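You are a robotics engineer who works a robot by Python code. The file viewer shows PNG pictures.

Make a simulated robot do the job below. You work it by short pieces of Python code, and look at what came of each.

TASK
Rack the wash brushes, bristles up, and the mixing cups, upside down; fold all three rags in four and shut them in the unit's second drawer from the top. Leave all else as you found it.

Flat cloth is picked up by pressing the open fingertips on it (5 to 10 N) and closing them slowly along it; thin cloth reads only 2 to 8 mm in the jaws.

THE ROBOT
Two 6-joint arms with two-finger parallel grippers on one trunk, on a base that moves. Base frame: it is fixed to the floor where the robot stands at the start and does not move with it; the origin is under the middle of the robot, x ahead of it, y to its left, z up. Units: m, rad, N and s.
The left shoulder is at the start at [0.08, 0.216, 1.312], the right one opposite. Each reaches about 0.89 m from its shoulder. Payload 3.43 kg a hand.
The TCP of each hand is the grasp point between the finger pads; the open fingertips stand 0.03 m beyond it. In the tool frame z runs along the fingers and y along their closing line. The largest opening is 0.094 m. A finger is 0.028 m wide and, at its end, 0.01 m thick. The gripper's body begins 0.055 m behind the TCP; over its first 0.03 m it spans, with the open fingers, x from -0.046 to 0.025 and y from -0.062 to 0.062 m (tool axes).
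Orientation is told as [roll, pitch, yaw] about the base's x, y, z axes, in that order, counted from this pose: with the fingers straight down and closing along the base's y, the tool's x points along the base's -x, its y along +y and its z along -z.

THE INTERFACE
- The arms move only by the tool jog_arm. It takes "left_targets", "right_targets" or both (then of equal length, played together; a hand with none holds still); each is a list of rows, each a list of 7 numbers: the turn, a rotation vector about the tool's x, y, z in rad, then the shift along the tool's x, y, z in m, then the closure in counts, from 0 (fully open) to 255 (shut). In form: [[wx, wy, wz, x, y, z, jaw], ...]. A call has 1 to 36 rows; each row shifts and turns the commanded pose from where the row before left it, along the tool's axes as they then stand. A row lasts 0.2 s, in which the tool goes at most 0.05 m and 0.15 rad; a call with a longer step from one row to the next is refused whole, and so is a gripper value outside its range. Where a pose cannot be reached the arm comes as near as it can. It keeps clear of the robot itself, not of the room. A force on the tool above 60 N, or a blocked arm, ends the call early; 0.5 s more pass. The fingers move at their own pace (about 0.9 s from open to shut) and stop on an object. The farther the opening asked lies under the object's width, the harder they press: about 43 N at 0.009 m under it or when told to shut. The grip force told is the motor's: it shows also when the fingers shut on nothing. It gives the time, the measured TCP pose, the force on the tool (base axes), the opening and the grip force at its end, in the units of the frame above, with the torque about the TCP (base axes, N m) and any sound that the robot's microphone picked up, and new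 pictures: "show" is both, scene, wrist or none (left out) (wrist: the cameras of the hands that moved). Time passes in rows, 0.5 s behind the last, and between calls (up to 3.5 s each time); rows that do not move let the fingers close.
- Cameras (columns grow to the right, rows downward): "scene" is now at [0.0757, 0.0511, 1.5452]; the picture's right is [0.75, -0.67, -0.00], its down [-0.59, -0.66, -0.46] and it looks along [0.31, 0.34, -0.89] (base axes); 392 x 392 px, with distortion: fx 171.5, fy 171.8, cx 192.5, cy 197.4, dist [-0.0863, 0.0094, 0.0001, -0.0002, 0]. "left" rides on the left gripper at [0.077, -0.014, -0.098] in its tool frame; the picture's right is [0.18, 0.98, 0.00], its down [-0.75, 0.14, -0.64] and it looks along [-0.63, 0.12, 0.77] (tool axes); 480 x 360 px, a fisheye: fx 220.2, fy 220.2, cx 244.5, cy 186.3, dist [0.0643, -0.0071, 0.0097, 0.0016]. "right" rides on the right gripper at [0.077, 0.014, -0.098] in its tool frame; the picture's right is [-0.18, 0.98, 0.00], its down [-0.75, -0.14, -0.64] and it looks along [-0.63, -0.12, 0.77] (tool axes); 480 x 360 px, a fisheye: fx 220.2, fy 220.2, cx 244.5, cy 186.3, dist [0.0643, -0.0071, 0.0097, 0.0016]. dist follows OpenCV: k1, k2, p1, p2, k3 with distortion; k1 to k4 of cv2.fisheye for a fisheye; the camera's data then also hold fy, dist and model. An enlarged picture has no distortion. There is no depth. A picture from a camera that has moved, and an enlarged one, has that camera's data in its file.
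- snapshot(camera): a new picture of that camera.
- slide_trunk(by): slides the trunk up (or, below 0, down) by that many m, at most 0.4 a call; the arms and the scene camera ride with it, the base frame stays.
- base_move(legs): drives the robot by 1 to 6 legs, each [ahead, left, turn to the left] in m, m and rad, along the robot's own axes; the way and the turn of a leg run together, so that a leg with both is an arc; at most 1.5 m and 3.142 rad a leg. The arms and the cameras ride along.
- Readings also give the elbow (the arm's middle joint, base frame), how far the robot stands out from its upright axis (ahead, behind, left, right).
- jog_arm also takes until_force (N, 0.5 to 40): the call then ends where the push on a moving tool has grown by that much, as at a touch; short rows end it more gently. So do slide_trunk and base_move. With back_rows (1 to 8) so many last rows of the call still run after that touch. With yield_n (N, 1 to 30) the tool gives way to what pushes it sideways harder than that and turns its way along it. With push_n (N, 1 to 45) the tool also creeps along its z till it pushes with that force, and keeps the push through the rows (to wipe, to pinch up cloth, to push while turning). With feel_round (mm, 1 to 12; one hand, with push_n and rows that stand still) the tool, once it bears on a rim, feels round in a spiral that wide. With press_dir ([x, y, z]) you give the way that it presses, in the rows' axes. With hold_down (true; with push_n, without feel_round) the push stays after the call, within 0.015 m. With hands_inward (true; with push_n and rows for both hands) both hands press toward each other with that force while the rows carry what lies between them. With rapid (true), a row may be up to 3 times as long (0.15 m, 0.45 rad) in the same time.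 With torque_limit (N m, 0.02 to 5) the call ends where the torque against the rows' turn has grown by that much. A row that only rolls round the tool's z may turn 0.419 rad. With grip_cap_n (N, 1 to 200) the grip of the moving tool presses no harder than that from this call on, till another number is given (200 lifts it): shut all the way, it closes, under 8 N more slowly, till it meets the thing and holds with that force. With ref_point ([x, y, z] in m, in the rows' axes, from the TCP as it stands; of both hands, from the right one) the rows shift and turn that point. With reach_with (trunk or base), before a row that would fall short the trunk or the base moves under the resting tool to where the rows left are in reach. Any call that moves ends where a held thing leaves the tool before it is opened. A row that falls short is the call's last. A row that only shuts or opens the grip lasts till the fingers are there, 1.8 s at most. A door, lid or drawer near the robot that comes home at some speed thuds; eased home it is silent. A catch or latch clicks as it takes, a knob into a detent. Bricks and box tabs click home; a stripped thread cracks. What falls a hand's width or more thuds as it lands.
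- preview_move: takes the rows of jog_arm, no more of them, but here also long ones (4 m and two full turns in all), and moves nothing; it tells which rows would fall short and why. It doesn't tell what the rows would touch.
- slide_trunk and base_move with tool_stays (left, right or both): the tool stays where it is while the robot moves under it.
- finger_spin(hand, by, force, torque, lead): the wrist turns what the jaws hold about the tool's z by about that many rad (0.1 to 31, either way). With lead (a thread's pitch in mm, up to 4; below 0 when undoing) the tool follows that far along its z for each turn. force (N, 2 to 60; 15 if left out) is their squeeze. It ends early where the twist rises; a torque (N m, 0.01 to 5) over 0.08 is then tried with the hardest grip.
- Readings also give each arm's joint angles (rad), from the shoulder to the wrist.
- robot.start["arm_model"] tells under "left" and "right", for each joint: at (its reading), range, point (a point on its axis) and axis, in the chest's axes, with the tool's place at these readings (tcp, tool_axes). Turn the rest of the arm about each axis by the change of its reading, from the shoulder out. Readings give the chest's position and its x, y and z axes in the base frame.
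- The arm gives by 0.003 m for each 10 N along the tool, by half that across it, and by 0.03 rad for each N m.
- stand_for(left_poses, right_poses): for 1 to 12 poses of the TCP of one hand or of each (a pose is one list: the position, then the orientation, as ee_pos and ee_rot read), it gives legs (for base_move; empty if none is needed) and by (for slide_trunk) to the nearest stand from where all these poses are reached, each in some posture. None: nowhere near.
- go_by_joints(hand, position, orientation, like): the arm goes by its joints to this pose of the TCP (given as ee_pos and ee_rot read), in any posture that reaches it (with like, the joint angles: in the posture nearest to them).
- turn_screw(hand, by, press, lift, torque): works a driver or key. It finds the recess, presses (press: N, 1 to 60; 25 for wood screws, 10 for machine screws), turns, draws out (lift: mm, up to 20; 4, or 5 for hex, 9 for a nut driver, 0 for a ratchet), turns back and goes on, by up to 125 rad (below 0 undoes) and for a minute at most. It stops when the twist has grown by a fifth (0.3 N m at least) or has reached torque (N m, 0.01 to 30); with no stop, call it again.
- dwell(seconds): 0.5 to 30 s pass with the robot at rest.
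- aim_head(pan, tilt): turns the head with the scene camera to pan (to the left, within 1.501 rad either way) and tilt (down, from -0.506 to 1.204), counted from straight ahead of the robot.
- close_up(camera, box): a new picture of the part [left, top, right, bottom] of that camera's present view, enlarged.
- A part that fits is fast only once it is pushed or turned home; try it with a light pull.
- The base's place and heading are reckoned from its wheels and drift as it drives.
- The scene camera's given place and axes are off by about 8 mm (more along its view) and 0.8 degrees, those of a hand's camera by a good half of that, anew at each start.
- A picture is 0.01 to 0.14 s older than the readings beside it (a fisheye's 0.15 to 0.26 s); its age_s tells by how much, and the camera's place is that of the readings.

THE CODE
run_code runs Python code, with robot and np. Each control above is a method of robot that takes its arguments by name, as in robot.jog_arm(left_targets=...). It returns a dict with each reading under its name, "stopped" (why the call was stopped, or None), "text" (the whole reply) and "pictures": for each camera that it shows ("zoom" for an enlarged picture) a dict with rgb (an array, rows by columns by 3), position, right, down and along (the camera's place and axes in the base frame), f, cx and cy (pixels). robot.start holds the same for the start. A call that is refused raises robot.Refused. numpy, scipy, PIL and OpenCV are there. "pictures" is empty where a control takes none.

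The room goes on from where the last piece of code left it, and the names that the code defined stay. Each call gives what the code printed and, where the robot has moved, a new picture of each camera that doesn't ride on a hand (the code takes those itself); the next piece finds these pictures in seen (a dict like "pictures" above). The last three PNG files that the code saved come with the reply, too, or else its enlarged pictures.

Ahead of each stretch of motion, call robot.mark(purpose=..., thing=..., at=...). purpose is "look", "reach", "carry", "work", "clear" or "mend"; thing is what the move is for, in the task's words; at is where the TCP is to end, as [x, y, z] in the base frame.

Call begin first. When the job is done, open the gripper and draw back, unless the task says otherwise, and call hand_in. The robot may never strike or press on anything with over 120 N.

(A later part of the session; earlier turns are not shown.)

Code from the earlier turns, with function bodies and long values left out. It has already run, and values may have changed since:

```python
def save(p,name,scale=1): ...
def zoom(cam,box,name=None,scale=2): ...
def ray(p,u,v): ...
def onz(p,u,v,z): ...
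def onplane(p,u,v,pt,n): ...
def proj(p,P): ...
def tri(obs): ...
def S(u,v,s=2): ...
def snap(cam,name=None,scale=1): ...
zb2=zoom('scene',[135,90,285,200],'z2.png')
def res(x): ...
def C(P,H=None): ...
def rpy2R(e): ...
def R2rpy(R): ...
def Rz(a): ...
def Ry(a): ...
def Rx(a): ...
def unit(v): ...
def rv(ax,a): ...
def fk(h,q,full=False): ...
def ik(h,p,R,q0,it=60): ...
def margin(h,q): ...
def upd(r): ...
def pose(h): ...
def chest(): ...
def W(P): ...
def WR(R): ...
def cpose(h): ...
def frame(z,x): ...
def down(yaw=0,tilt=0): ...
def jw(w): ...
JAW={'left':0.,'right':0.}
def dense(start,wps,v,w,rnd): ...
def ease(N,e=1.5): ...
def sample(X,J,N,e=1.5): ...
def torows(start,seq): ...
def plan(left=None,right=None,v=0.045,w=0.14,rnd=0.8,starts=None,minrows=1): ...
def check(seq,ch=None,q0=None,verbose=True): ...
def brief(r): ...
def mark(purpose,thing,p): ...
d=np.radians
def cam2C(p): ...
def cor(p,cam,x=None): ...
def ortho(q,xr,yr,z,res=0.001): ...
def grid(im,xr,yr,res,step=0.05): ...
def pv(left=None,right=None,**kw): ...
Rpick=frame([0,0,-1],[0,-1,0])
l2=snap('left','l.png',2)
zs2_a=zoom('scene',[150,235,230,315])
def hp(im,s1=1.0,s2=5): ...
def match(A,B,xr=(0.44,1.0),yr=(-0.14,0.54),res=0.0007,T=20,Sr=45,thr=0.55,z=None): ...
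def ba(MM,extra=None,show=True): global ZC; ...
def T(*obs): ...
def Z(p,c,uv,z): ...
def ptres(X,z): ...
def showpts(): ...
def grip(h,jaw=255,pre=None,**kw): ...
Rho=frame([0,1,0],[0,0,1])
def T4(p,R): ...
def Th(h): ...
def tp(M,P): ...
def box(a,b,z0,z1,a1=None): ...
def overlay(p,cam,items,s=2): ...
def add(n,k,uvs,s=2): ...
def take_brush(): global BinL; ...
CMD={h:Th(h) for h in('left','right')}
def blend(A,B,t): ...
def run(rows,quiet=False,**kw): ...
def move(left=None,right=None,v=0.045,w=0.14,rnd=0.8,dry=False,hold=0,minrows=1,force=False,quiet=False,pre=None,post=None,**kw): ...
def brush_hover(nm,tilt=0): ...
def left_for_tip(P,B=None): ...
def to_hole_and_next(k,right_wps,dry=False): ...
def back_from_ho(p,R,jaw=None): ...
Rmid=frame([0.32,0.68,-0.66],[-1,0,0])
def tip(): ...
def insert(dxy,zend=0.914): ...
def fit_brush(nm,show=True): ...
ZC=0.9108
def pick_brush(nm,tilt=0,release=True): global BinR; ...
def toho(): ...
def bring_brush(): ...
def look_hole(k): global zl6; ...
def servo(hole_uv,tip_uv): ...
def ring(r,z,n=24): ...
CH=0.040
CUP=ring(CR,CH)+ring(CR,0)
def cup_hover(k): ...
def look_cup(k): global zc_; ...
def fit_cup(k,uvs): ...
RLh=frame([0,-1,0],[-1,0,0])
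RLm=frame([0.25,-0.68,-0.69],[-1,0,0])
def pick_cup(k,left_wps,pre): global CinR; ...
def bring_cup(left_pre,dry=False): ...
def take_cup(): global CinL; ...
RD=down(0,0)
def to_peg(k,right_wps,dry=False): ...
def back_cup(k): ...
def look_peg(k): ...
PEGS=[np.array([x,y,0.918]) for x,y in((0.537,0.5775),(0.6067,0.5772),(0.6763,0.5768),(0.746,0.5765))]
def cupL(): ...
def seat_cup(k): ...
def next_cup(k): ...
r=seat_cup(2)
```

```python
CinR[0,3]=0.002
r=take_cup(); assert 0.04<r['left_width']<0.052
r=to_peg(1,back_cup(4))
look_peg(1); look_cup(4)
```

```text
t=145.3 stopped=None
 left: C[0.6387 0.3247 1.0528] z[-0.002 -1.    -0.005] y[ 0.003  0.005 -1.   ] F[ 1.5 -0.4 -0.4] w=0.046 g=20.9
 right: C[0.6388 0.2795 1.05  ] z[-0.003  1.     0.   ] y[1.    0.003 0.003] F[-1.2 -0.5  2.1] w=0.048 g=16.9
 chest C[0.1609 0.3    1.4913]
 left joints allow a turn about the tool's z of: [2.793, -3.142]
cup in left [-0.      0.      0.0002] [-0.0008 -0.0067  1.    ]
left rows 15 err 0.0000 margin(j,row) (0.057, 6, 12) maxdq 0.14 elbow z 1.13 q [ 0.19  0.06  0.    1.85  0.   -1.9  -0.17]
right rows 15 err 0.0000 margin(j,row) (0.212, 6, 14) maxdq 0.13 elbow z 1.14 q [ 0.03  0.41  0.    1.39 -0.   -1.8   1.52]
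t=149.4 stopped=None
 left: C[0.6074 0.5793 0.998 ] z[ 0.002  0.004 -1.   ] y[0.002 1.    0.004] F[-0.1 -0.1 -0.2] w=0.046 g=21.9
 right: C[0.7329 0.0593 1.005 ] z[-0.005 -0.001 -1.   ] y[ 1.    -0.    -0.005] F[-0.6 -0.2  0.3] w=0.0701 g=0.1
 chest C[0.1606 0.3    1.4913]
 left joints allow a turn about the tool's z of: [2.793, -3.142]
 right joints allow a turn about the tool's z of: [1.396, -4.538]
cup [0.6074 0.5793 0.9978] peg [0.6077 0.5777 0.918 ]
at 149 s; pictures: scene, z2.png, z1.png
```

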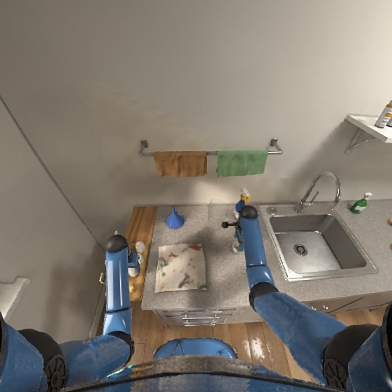

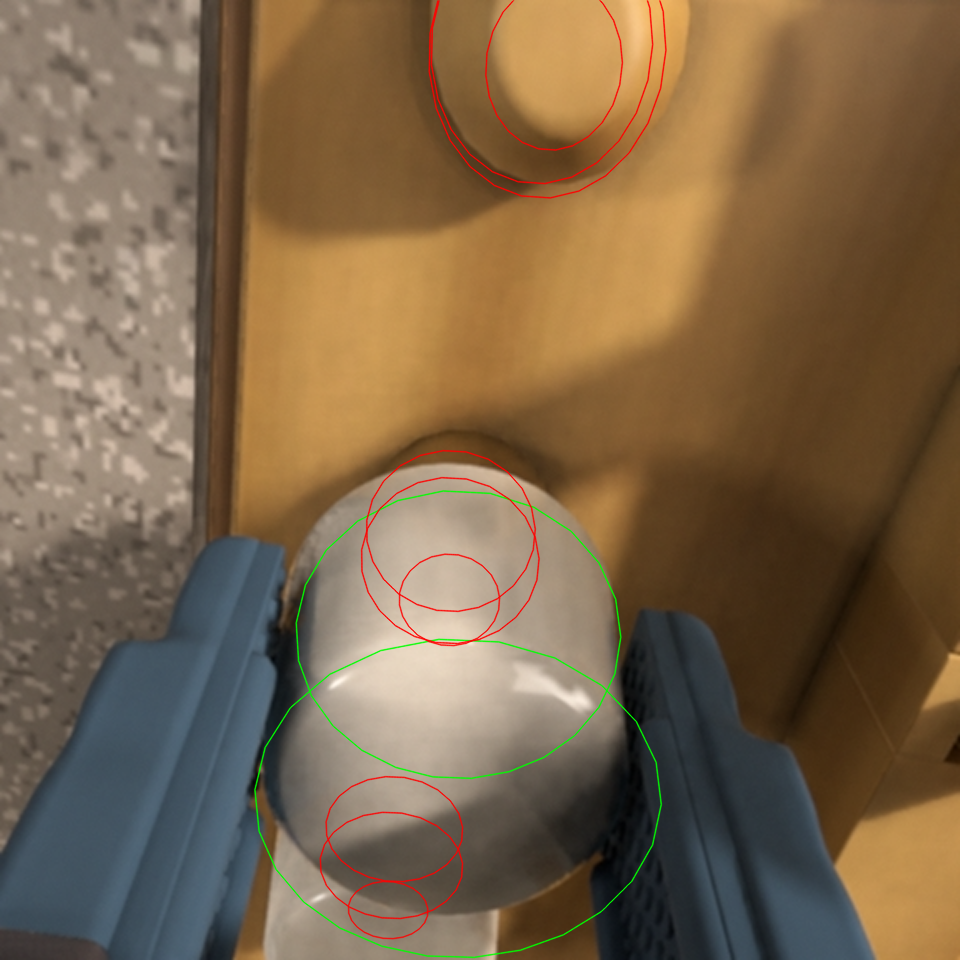

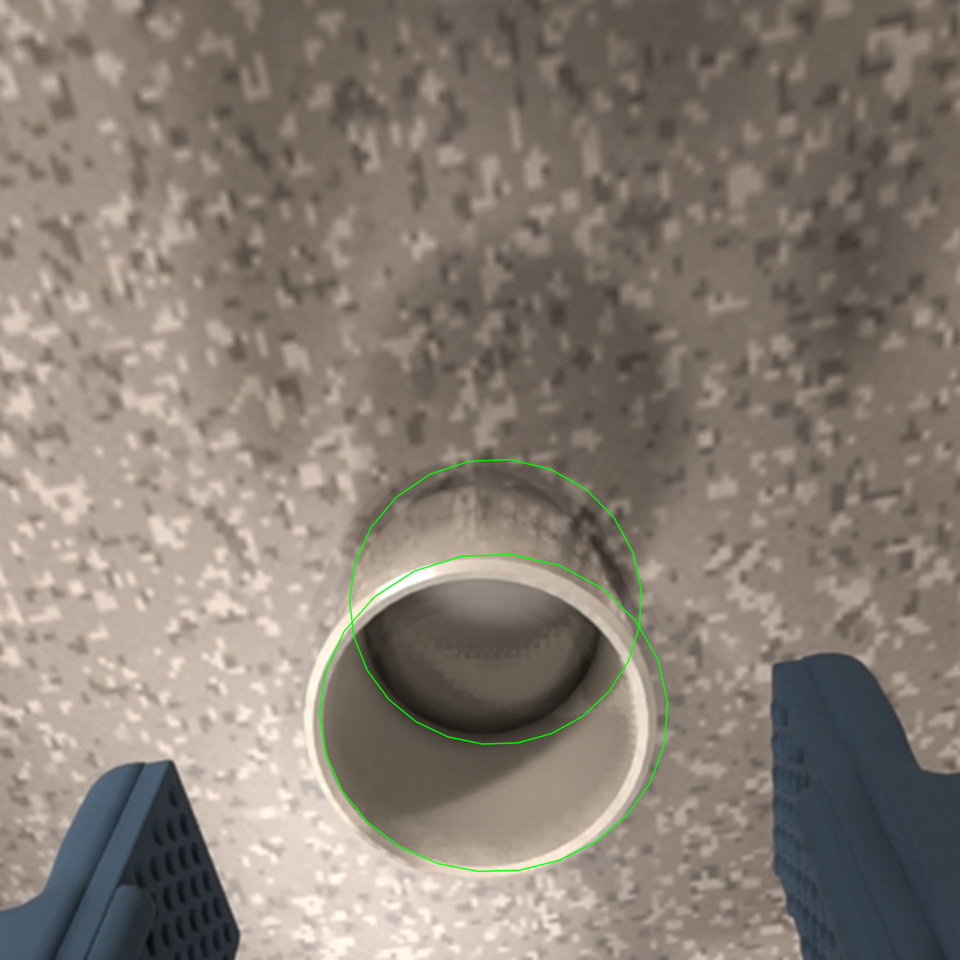

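```python
PEGS[1]=PEGS[1]+[0.001,0.0015,0]
r=seat_cup(1)
assert cupL()[2]<0.963
fit_cup(4,[(305,720),(482,560),(657,720),(487,877)])
next_cup(4)
zrail=zoom('scene',[135,115,290,270],'z3.png',3)
```

```text
t=152.0 stopped=stopped in row 11 (left hand): the force on the tool changed by as much as was asked; the commanded pose now lies on the row's line, as far along as the tool got
 left: C[0.6089 0.5793 0.9603] z[ 0.002  0.004 -1.   ] y[0.002 1.    0.004] F[-0.9  1.   2.1] w=0.046 g=20.9
 right: C[0.7317 0.0593 1.0035] z[-0.005  0.001 -1.   ] y[ 1.    -0.    -0.005] F[ 0.   0.6 -0.1] w=0.0701 g=0.0
 chest C[0.163  0.3    1.4906]
 left joints allow a turn about the tool's z of: [2.793, -3.142]
 stopped in row 11 (left hand): the force on the tool changed by as much as was asked; the commanded pose now lies on the row's line, as far along as the tool got
cup bottom [0.6089 0.5793 0.9601]
cup 4 [0.7304 0.0592 0.0242] shift [-1.8327 -0.6383]
cup in right [-0.0015  0.0012  0.0433]
t=155.8 stopped=None
 left: C[0.6094 0.5778 1.0096] z[ 0.002  0.004 -1.   ] y[0.002 1.    0.004] F[-0.9 -0.1 -0.7] w=0.0623 g=0.1
 right: C[0.7295 0.0606 0.9541] z[-0.007  0.001 -1.   ] y[ 1.    -0.    -0.007] F[-0.7 -0.5 -0.9] w=0.0483 g=16.9
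 chest C[0.1627 0.2998 1.4907]
 left joints allow a turn about the tool's z of: [2.793, -3.142]
 right joints allow a turn about the tool's z of: [1.396, -4.538]
left rows 14 err 0.0000 margin(j,row) (0.053, 6, 0) maxdq 0.14 elbow z 1.13 q [ 0.19  0.16  0.    1.25  1.54 -1.75 -0.17]
right rows 14 err 0.0000 margin(j,row) (0.252, 6, 2) maxdq 0.13 elbow z 1.14 q [ 0.01  0.16  0.    1.25  1.57 -1.59  1.41]
t=159.6 stopped=None
 left: C[0.6404 0.3802 1.0483] z[ 0.004 -1.     0.   ] y[-0.004 -0.    -1.   ] F[-0.4 -0.1 -1. ] w=0.0713 g=0.0
 right: C[0.6391 0.2809 1.0493] z[ 0.001  1.    -0.003] y[ 1.    -0.001 -0.004] F[-0.5 -0.3  0. ] w=0.0483 g=16.7
 chest C[0.1628 0.2999 1.4906]
 left joints allow a turn about the tool's z of: [2.793, -3.142]
 right joints allow a turn about the tool's z of: [1.571, -4.363]
at 160 s; pictures: scene, z1.png, r.png, z3.png
```

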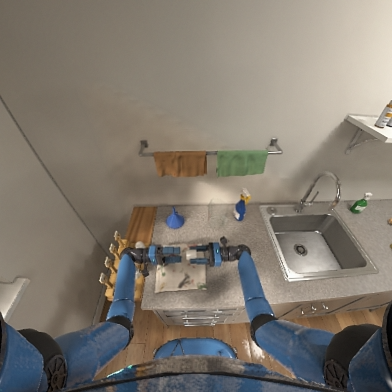

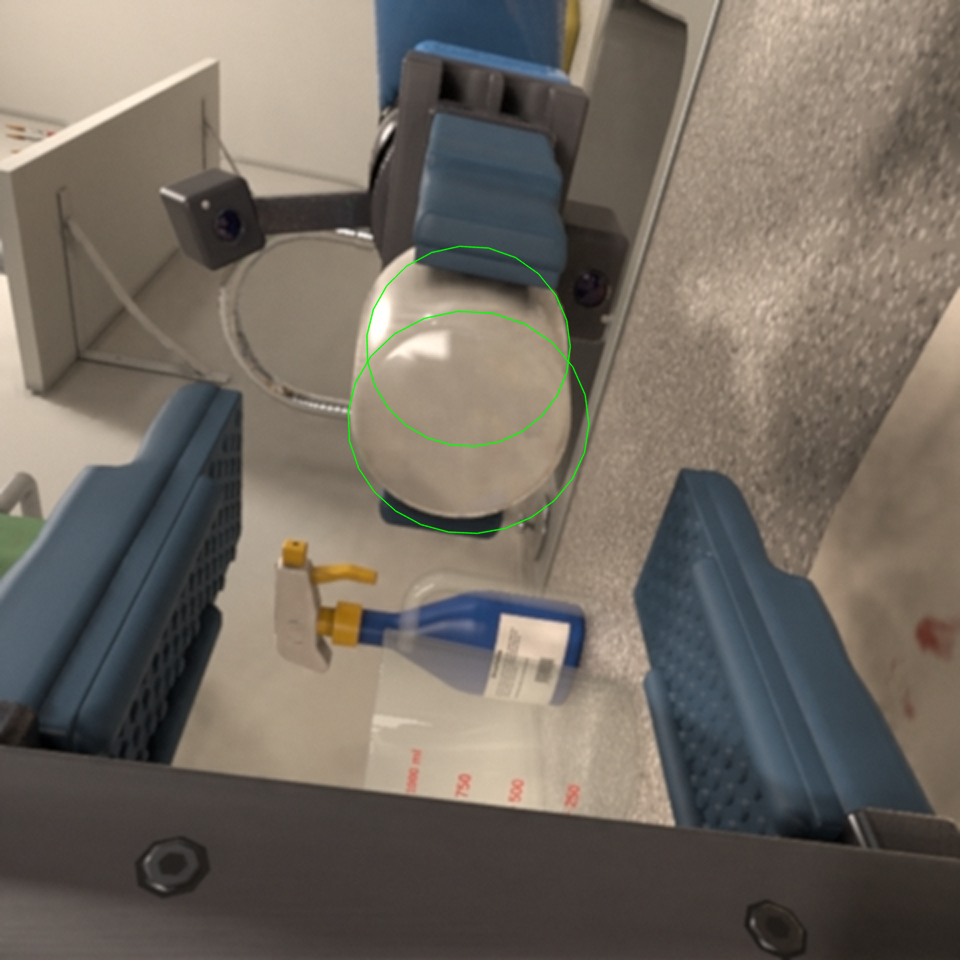

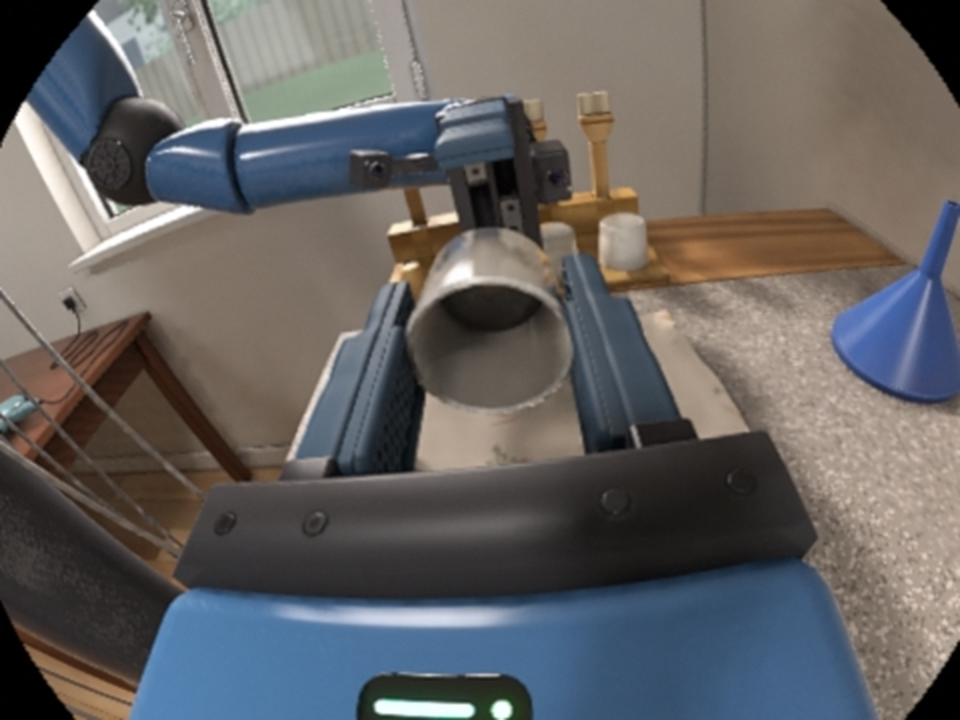

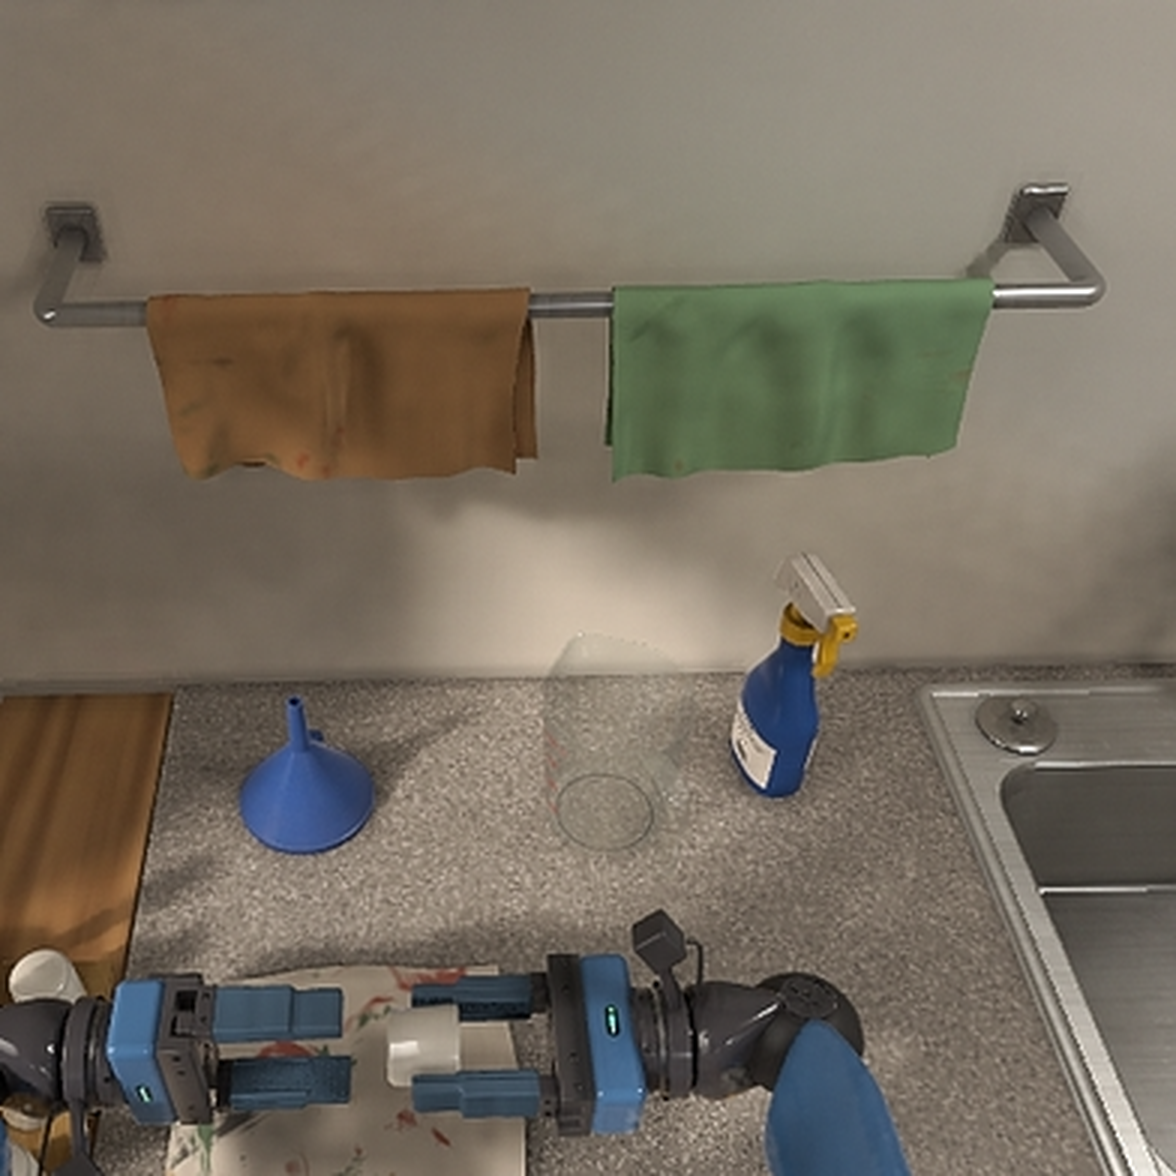

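```python
xr=(0.44,0.84); yr=(0.16,0.56)
save(np.hstack([grid(ortho(cor(zs2_a,'scene'),xr,yr,ZC+0.002,0.0005),xr,yr,0.0005),grid(ortho(cor(l2,'left'),xr,yr,ZC+0.002,0.0005),xr,yr,0.0005)]),'o.png')
# rail: two scene views from different stands (old one shifted by the drive's error, so only a first guess)
for a,b in [((48,316),(50,328)),((1097,292),(700,366)),((149,299),(101,322)),((529,289),(320,332)),((613,288),(369,337)),((993,281),(620,349)),((515,473),(310,461)),((612,481),(373,475))]:
    X,e=tri([(cor(zrail,'scene'),*S(*a,3)),(cor(zb2,'scene'),*S(*b))]); print(X,np.round(np.array(e)*1000,1))
print([onz(cor(zrail,'scene'),*S(*uv,3),ZC) for uv in [(180,686),(500,680),(900,670),(306,805),(605,812),(775,785)]])
```

```text
[0.9755 0.5299 1.3527] [0.7 0.7]
[ 0.9748 -0.1268  1.3585] [0.2 0.2]
[0.9721 0.4655 1.3643] [1.8 1.8]
[0.9759 0.2301 1.3663] [0.1 0.1]
[0.9734 0.1791 1.3663] [1.4 1.4]
[ 0.9677 -0.0545  1.371 ] [0.5 0.5]
[0.9563 0.2348 1.2388] [0.3 0.3]
[0.9595 0.167  1.2284] [0.1 0.1]
[array([1.071 , 0.5234, 0.9108]), array([1.0703, 0.2262, 0.9108]), array([ 1.0725, -0.1489,  0.9108]), array([0.9302, 0.3999, 0.9108]), array([0.9159, 0.1474, 0.9108]), array([ 0.9406, -0.002 ,  0.9108])]
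at 160 s; pictures: o.png
```

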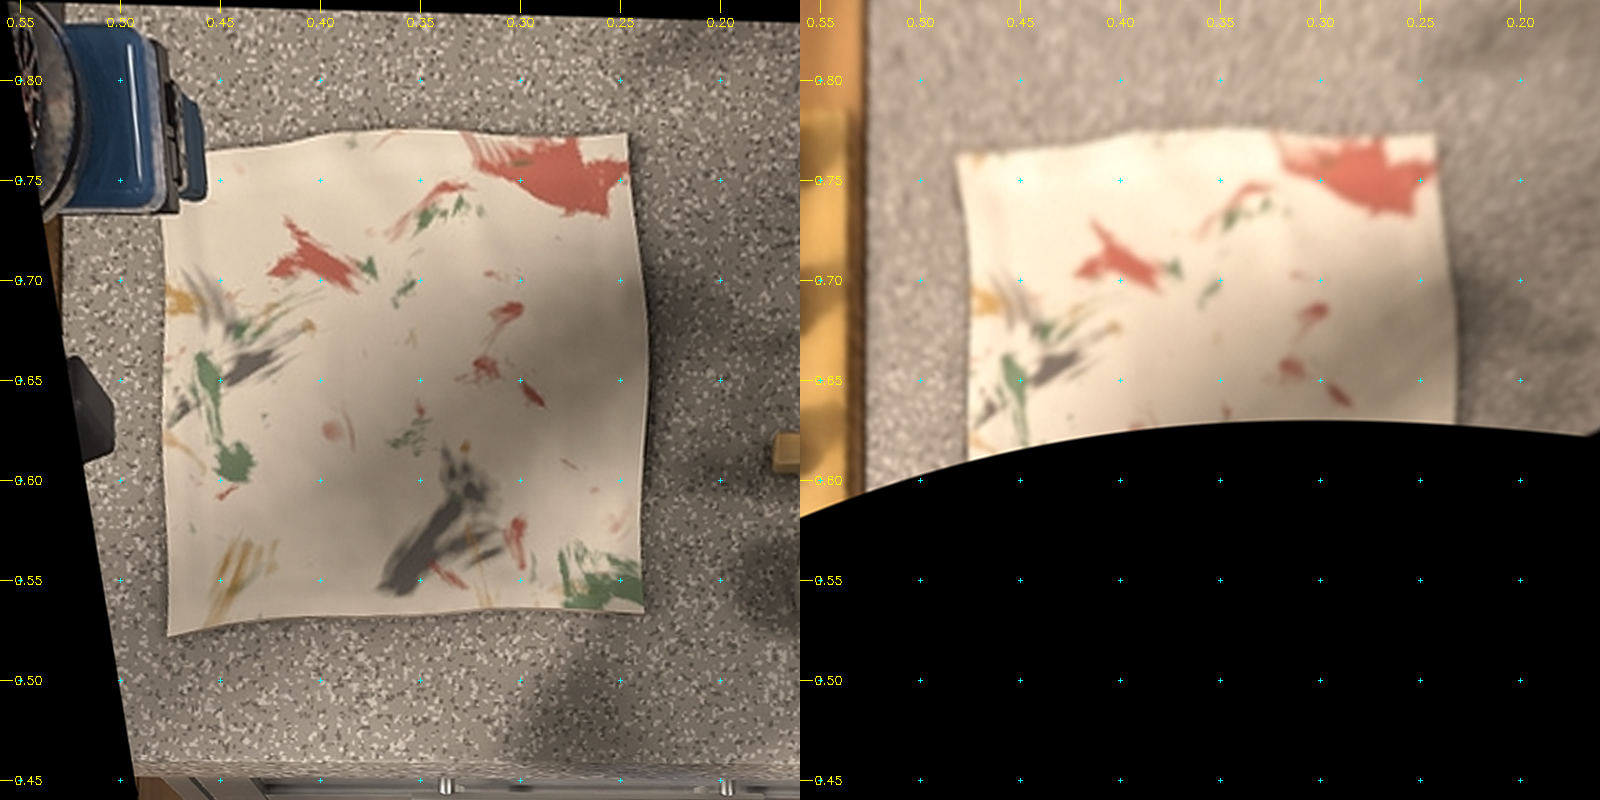

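```python
CinR[0,3]=0.0005
r=take_cup(); assert 0.04<r['left_width']<0.052
CinL[0,3]+=0.0015
PEGS[0]=np.array([0.5375,0.579,0.918])
def to_peg(k,right_wps,dry=False):
    p=PEGS[k]+[0,0,CH+0.035]-RD@CinL[:3,3]; p0=CMD['left'][:3,3]; mark('carry','mixing cup',p)
    mid=np.array([(p0[0]+p[0])/2,0.45,1.03])
    return move(left=[(p0+[0,0.04,0],RLh),(mid,RLm),(p+[0,-0.015,0.009],RD),(p,RD,None,0.6)],right=right_wps,pre={'right':jw(0.07)},dry=dry)
p0=CMD['right'][:3,3]
rw=[(p0+[0,-0.04,0],Rho),((0.65,0.235,1.03),Rmid),((0.654,0.268,0.985),Rpick,jw(0.055))]
r=to_peg(0,rw)
look_peg(0); snap('right','r.png',2)
```

```text
t=162.4 stopped=None
 left: C[0.6403 0.3244 1.05  ] z[ 0.    -1.     0.002] y[-0.004 -0.002 -1.   ] F[0.9 0.3 1.5] w=0.046 g=20.9
 right: C[0.6388 0.2809 1.0494] z[ 0.002  1.    -0.005] y[ 1.    -0.002 -0.003] F[-0.7 -0.4 -2.9] w=0.0483 g=16.8
 chest C[0.1628 0.2999 1.4906]
 left joints allow a turn about the tool's z of: [2.793, -3.142]
cup in left [0.0014 0.     0.0003] [ 0.0092 -0.0035  1.    ]
left rows 29 err 0.0001 margin(j,row) (0.075, 6, 25) maxdq 0.07 elbow z 1.13 q [ 0.23 -0.13  0.    2.04  0.   -1.91 -0.22]
right rows 29 err 0.0000 margin(j,row) (0.194, 6, 26) maxdq 0.10 elbow z 1.13 q [-0.43  0.28  0.    1.52 -0.   -1.8  -1.15]
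t=170.2 stopped=None
 left: C[0.5412 0.5776 0.9918] z[ 0.002 -0.001 -1.   ] y[-0.004  1.    -0.001] F[-0.5 -0.   0.1] w=0.046 g=21.0
 right: C[0.6537 0.2683 0.9835] z[-0.002 -0.003 -1.   ] y[-1.    -0.     0.002] F[ 0.5 -0.3  0.5] w=0.055 g=0.0
 chest C[0.1625 0.3001 1.4907]
 left joints allow a turn about the tool's z of: [2.793, -3.142]
 right joints allow a turn about the tool's z of: [4.014, -1.745]
cup [0.5383 0.5776 0.9915] peg [0.5375 0.579  0.918 ]
at 170 s; pictures: scene, z2.png, r.png
```

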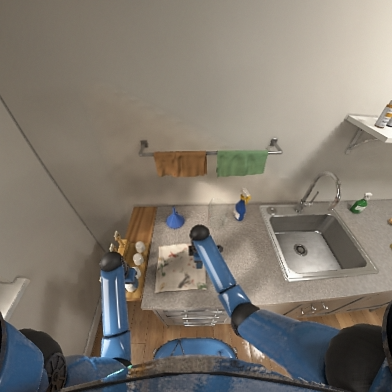

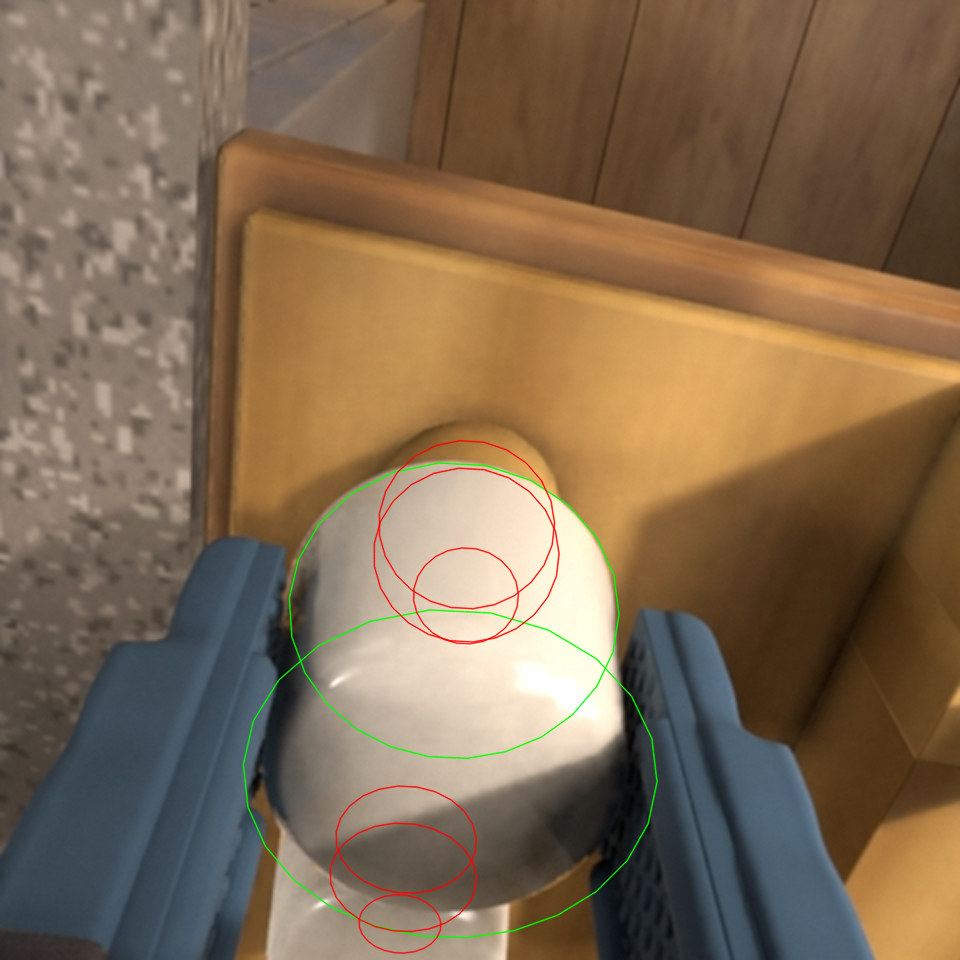

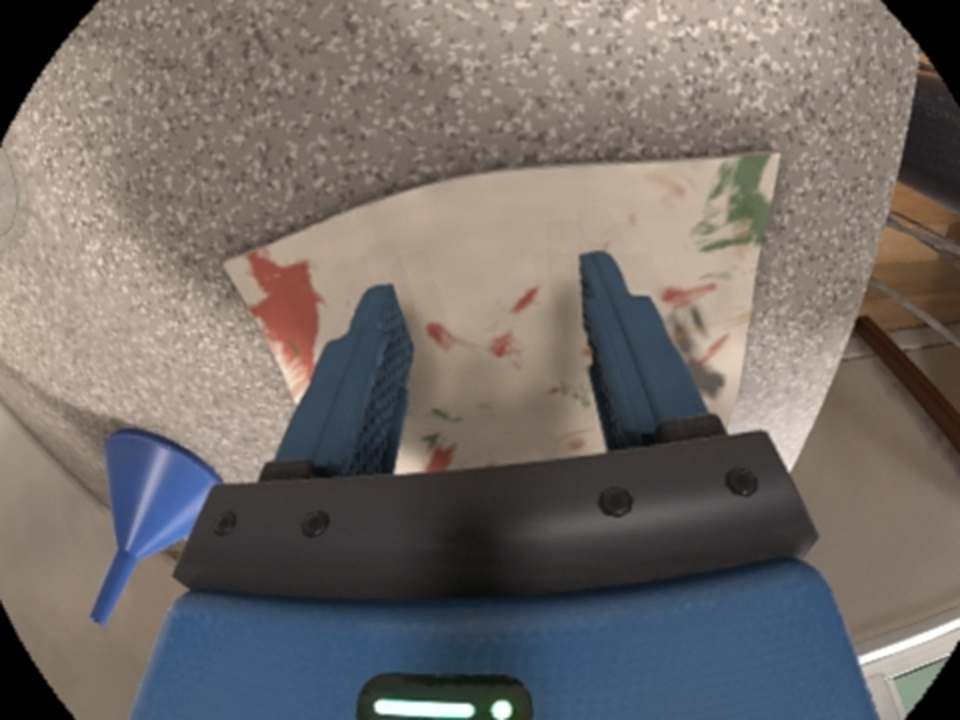

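```python
PEGS[0][0]=0.5355
r=seat_cup(0)
assert cupL()[2]<0.963
pl=CMD['left'][:3,3]; RLp=frame([0,0,-1],[0,1,0])
mark('reach','rag',(0.647,0.447,0.943))
r=move(left=[(pl+[0,0,0.045],RD),((0.575,0.51,1.005),RD),((0.647,0.447,0.975),RLp,jw(0.055)),((0.647,0.447,0.949),RLp,None,0.5)],
       right=[(None,None,None,0.05/12),((0.654,0.268,0.949),Rpick,None,0.4)],pre={'left':jw(0.062)},grip_cap_n=200)
snap('left','l.png',2); zk=zoom('scene',[95,225,165,305],'z1.png')
```

```text
t=172.6 stopped=stopped in row 10 (left hand): the force on the tool changed by as much as was asked; the commanded pose now lies on the row's line, as far along as the tool got
 left: C[0.5392 0.5793 0.9593] z[ 0.002 -0.001 -1.   ] y[-0.004  1.    -0.001] F[ 0.  -0.5  2.3] w=0.046 g=21.1
 right: C[0.6538 0.2683 0.9835] z[-0.002 -0.001 -1.   ] y[-1.    -0.     0.002] F[ 0.4 -0.3  0.8] w=0.055 g=0.0
 chest C[0.1626 0.3    1.4906]
 left joints allow a turn about the tool's z of: [2.793, -3.142]
 stopped in row 10 (left hand): the force on the tool changed by as much as was asked; the commanded pose now lies on the row's line, as far along as the tool got
cup bottom [0.5363 0.5793 0.959 ]
left rows 17 err 0.0000 margin(j,row) (0.061, 6, 2) maxdq 0.12 elbow z 1.13 q [-0.15  0.14  0.    1.6  -0.   -1.74 -1.4 ]
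right rows 17 err 0.0001 margin(j,row) (0.205, 6, 11) maxdq 0.04 elbow z 1.15 q [-0.43  0.27  0.    1.42  0.   -1.69 -1.15]
t=177.7 stopped=None
 left: C[0.6469 0.4477 0.9512] z[ 0.001  0.002 -1.   ] y[ 1.    -0.002  0.001] F[-0.9 -0.5  0.6] w=0.0552 g=0.0
 right: C[0.654  0.2678 0.9477] z[-0.002 -0.001 -1.   ] y[-1.    -0.     0.002] F[ 0.1  0.1 -0.2] w=0.055 g=0.1
 chest C[0.1626 0.2999 1.4906]
 left joints allow a turn about the tool's z of: [1.571, -4.363]
 right joints allow a turn about the tool's z of: [4.014, -1.745]
at 178 s; pictures: scene, l.png, z1.png
```

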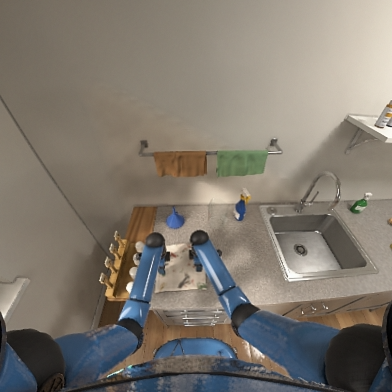

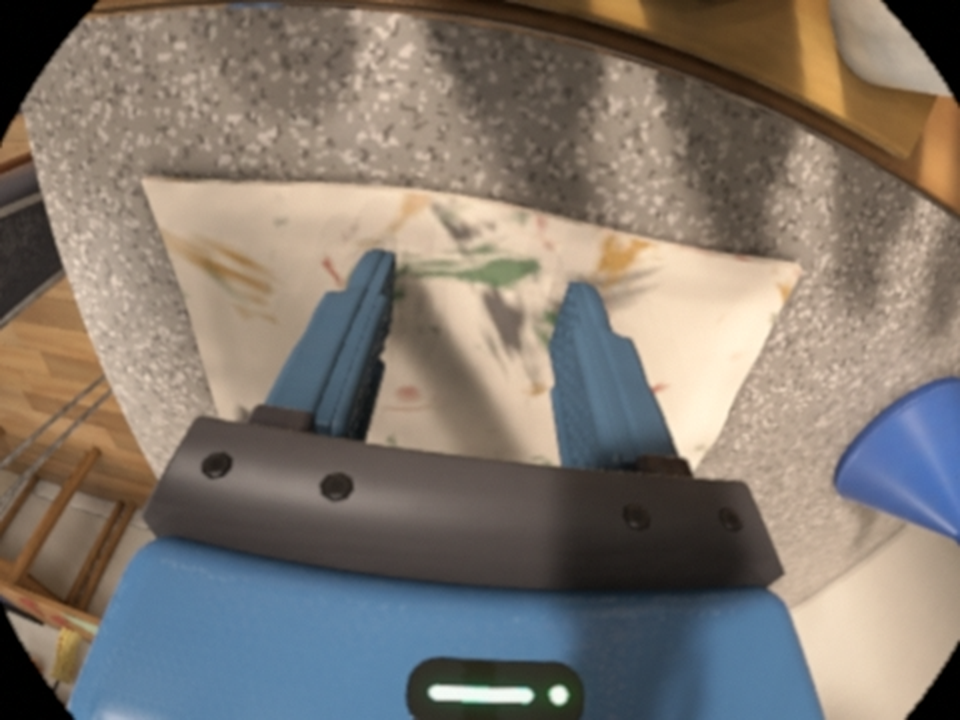

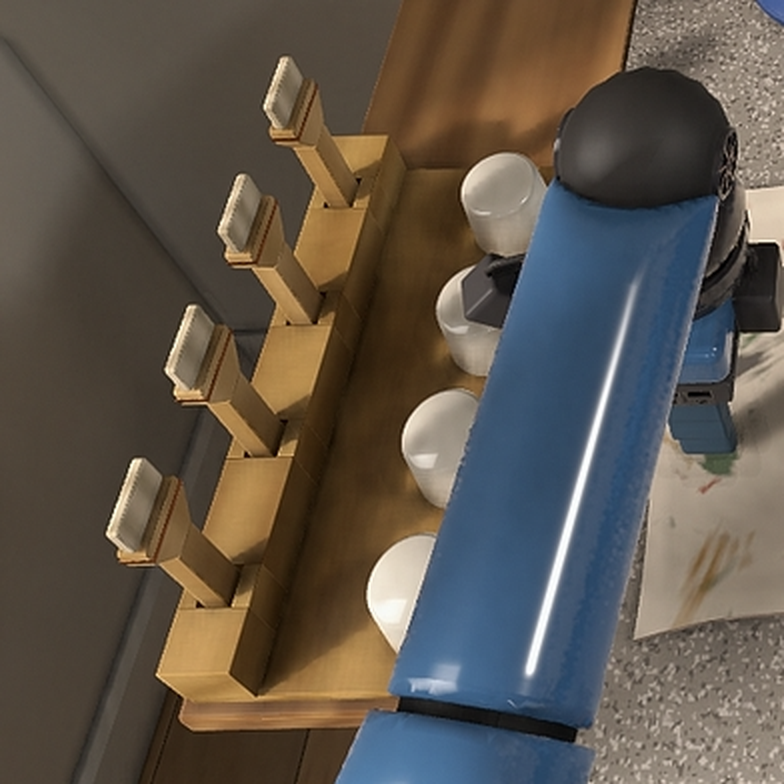

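```python
def pinch(hands,n=8,F=7,**kw):
    rows={h:[[0,0,0,0,0,0,int(JAW[h])]]*3+[[0,0,0,0,0,0,int(round(j))] for j in np.linspace(JAW[h],255,n+1)[1:]] for h in hands}
    return run(rows,push_n=F,**kw)
mark('work','rag',(0.647,0.447,0.942))
r=pinch(['left','right'])
snap('left','l.png',2); snap('right','r.png',2); z=zoom('scene',[145,230,220,305],'z1.png')
```

```text
t=185.6 stopped=None
 left: C[0.6465 0.4471 0.9428] z[ 0.005 -0.001 -1.   ] y[ 1.    -0.001  0.005] F[ 0.3 -0.2  6.8] w=0.0043 g=37.5
 right: C[0.6527 0.2696 0.9442] z[ 0.002  0.003 -1.   ] y[-1.     0.001 -0.002] F[-0.2  0.7  7.3] w=0.0087 g=5.6
 chest C[0.1606 0.301  1.4915]
 left_mean force: [0.74, 0.3, 6.2]
 right_mean force: [-0.58, 0.31, 6.53]
 left joints allow a turn about the tool's z of: [1.571, -4.363]
 right joints allow a turn about the tool's z of: [4.014, -1.745]
at 186 s; pictures: scene, l.png, r.png, z1.png
```

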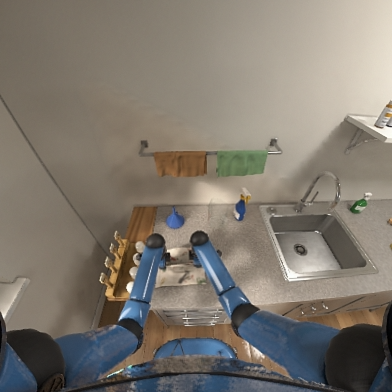

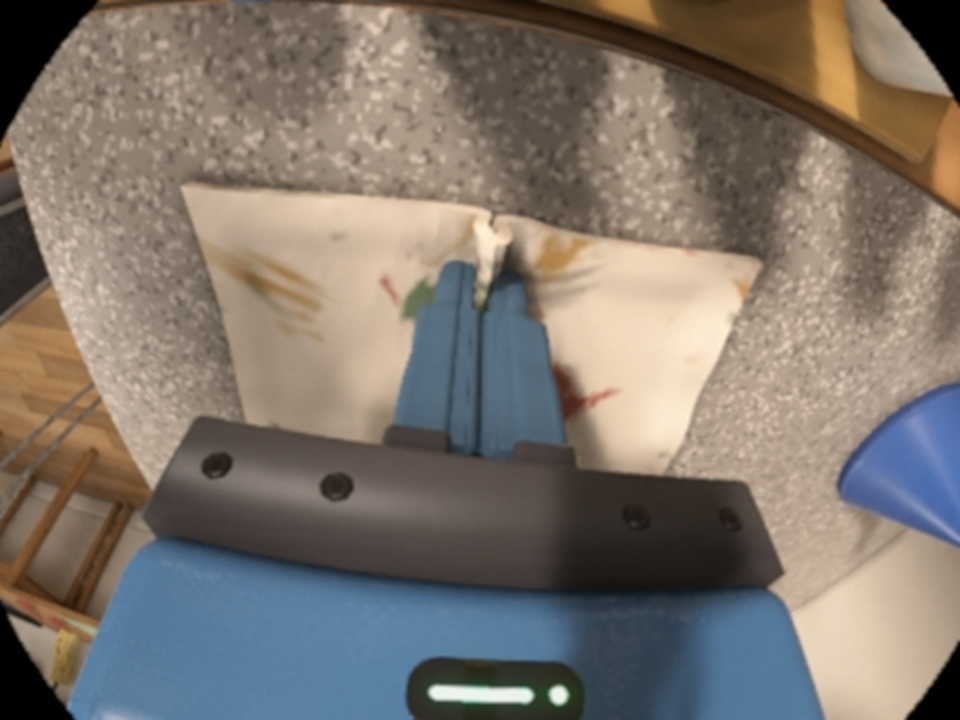

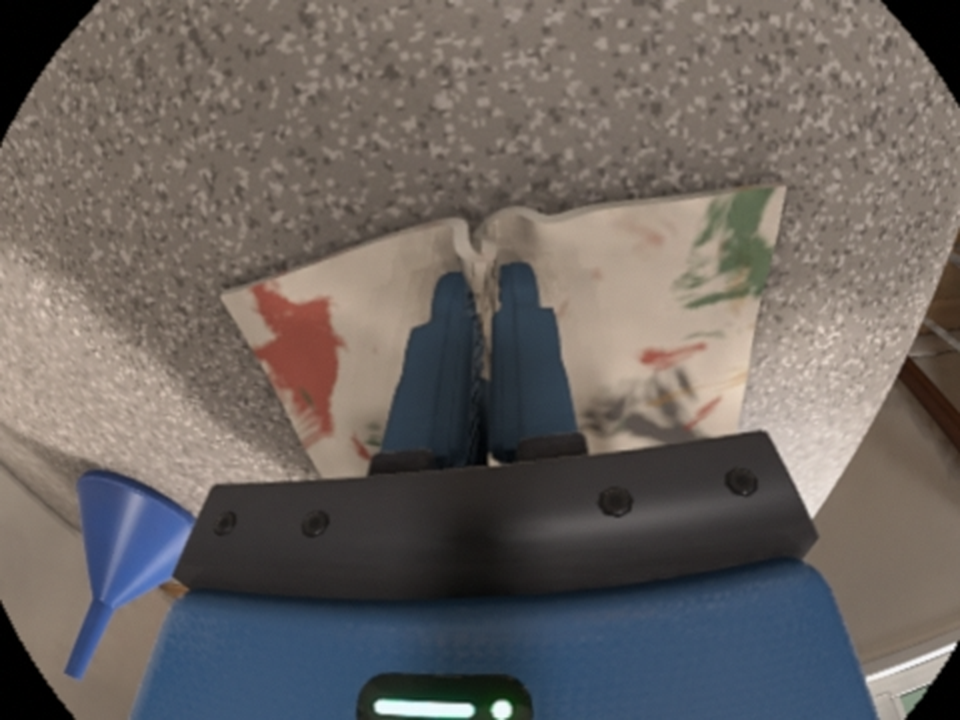

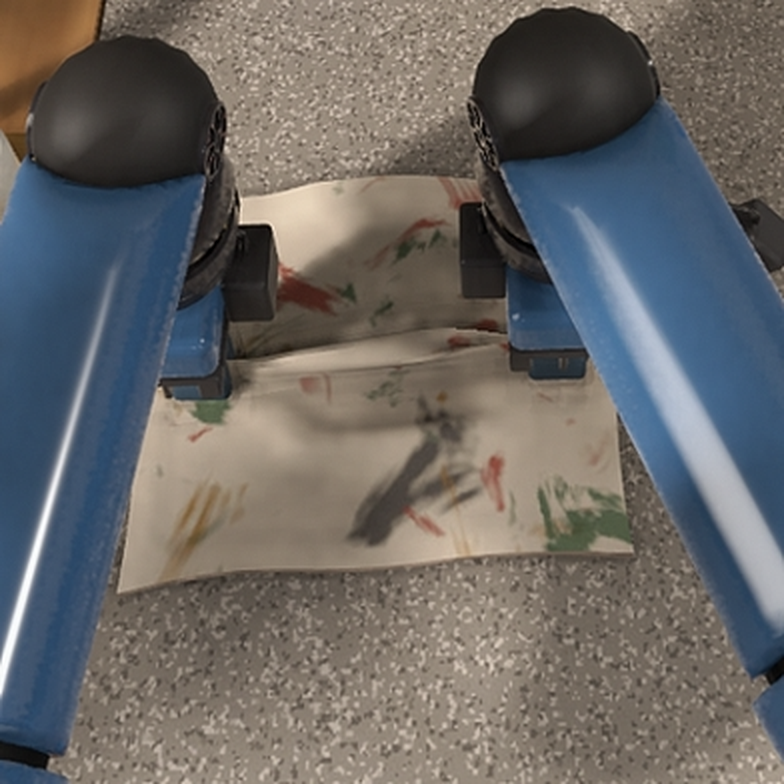

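```python
def tl(R,a): return Ry(-d(a))@R
pl,pr=cpose('left')[0],cpose('right')[0]
mark('work','rag',(0.66,pl[1],1.05))
r=move(left=[(pl+[0,0,0.03],RLp),((0.655,pl[1],1.05),tl(RLp,18))],right=[(pr+[0,0,0.03],Rpick),((0.658,pr[1],1.05),tl(Rpick,18))],v=0.018,pre={'left':255,'right':255})
snap('left','l.png',2); snap('right','r.png',2); z=zoom('scene',[145,220,220,295],'z1.png')
```

```text
left rows 8 err 0.0001 margin(j,row) (0.212, 6, 2) maxdq 0.07 elbow z 1.13 q [-0.18  0.05  0.    2.   -0.06 -1.74 -1.4 ]
right rows 8 err 0.0001 margin(j,row) (0.243, 6, 3) maxdq 0.07 elbow z 1.14 q [-0.49  0.17  0.    1.84 -0.14 -1.73 -1.14]
t=187.9 stopped=None
 left: C[0.654  0.4465 1.0466] z[ 0.3   -0.002 -0.954] y[ 0.954 -0.004  0.3  ] F[ 0.3 -0.5  0.1] w=0.0043 g=37.1
 right: C[0.6586 0.2693 1.0467] z[ 0.306 -0.004 -0.952] y[-0.952  0.003 -0.306] F[-0.3  0.2 -0.2] w=0.0054 g=38.6
 chest C[0.1622 0.3005 1.4925]
 left joints allow a turn about the tool's z of: [1.571, -4.363]
 right joints allow a turn about the tool's z of: [4.014, -1.745]
at 189 s; pictures: scene, l.png, r.png, z1.png
```

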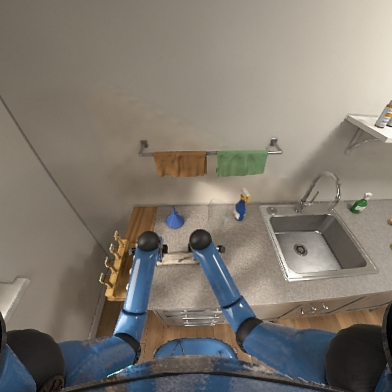

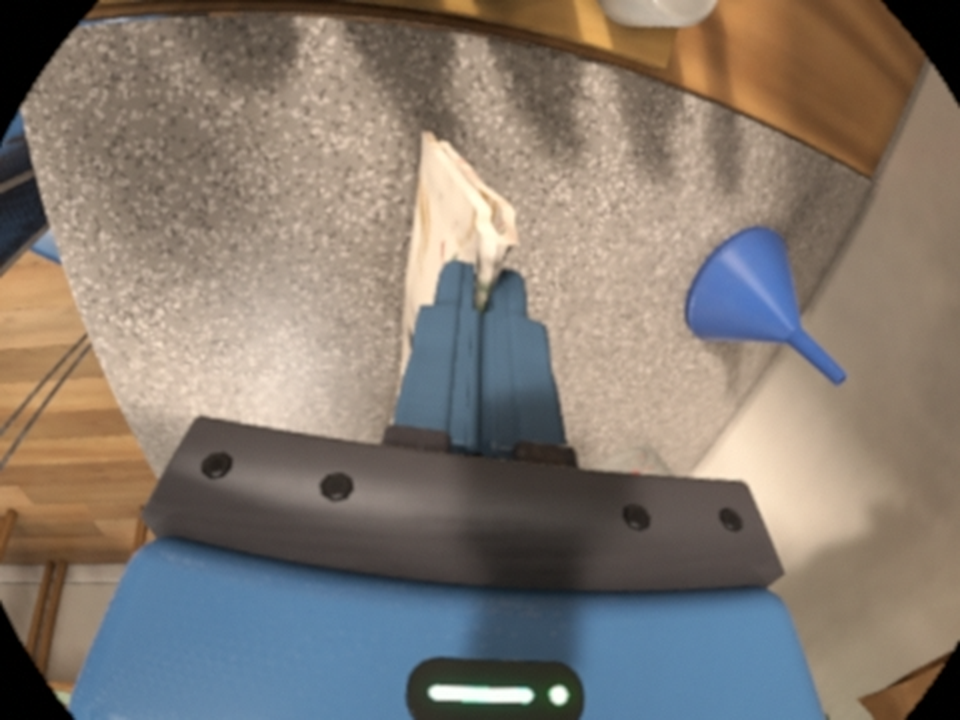

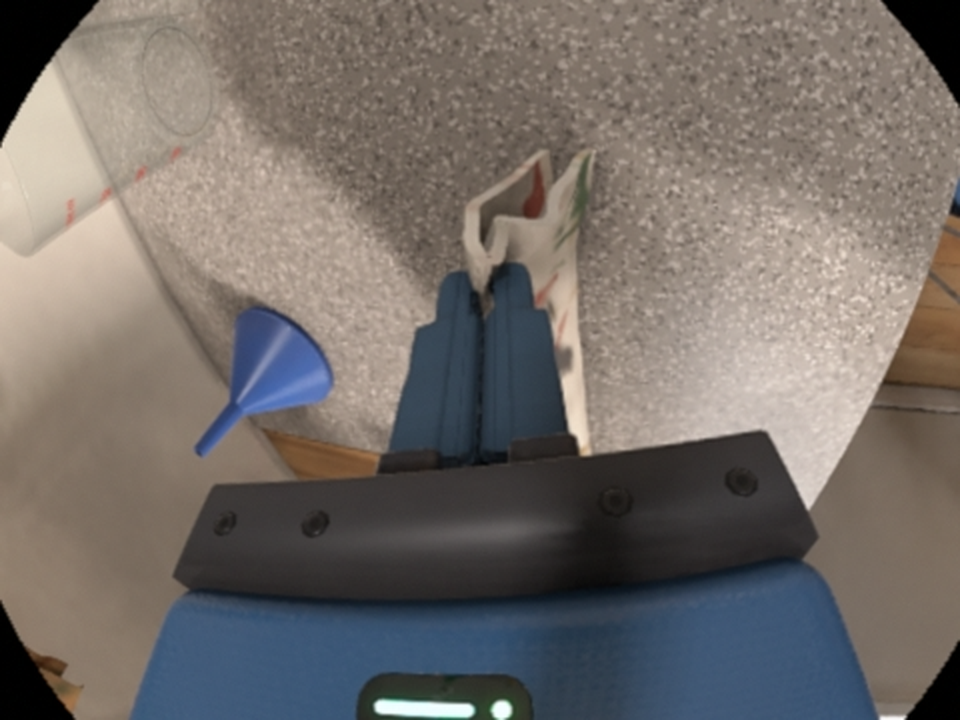

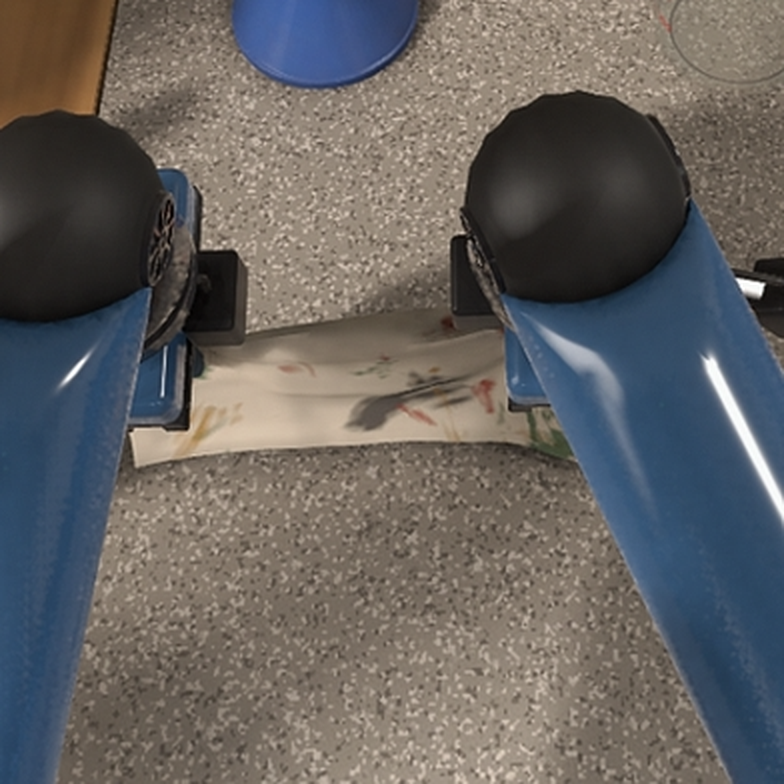

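```python
def both(wps,yl,yr,**kw):
    L=[((x,yl,z),tl(RLp,a),j,sp) for x,z,a,j,sp in wps]; R_=[((x,yr,z),tl(Rpick,a),j,sp) for x,z,a,j,sp in wps]
    return move(left=L,right=R_,**kw)
yl,yr_=pl[1],pr[1]
wps=[(0.64,1.025,22,None,1),(0.57,0.972,32,None,1),(0.52,0.954,36,None,1)]
mark('work','rag',(0.52,yl,0.954))
r=both(wps,yl,yr_,v=0.018)
snap('left','l.png',2); snap('right','r.png',2); z=zoom('scene',[145,235,220,310],'z1.png')
```

```text
left rows 11 err 0.0000 margin(j,row) (0.308, 6, 0) maxdq 0.09 elbow z 1.13 q [-0.4  -0.52  0.    2.08 -0.29 -0.99 -1.07]
right rows 11 err 0.0000 margin(j,row) (0.306, 6, 0) maxdq 0.07 elbow z 1.13 q [-0.87 -0.31  0.    1.94 -0.49 -1.23 -0.64]
t=191.5 stopped=None
 left: C[0.5194 0.4477 0.9519] z[ 0.585 -0.004 -0.811] y[ 0.811 -0.001  0.585] F[-0.   0.2  0.5] w=0.0043 g=36.8
 right: C[0.5204 0.2686 0.9514] z[ 0.584 -0.002 -0.812] y[-0.812 -0.001 -0.584] F[-0.5  0.5  0.2] w=0.0054 g=39.3
 chest C[0.1621 0.3006 1.4926]
 left joints allow a turn about the tool's z of: [1.92, -4.014]
 right joints allow a turn about the tool's z of: [3.665, -2.269]
at 192 s; pictures: scene, l.png, r.png, z1.png
```

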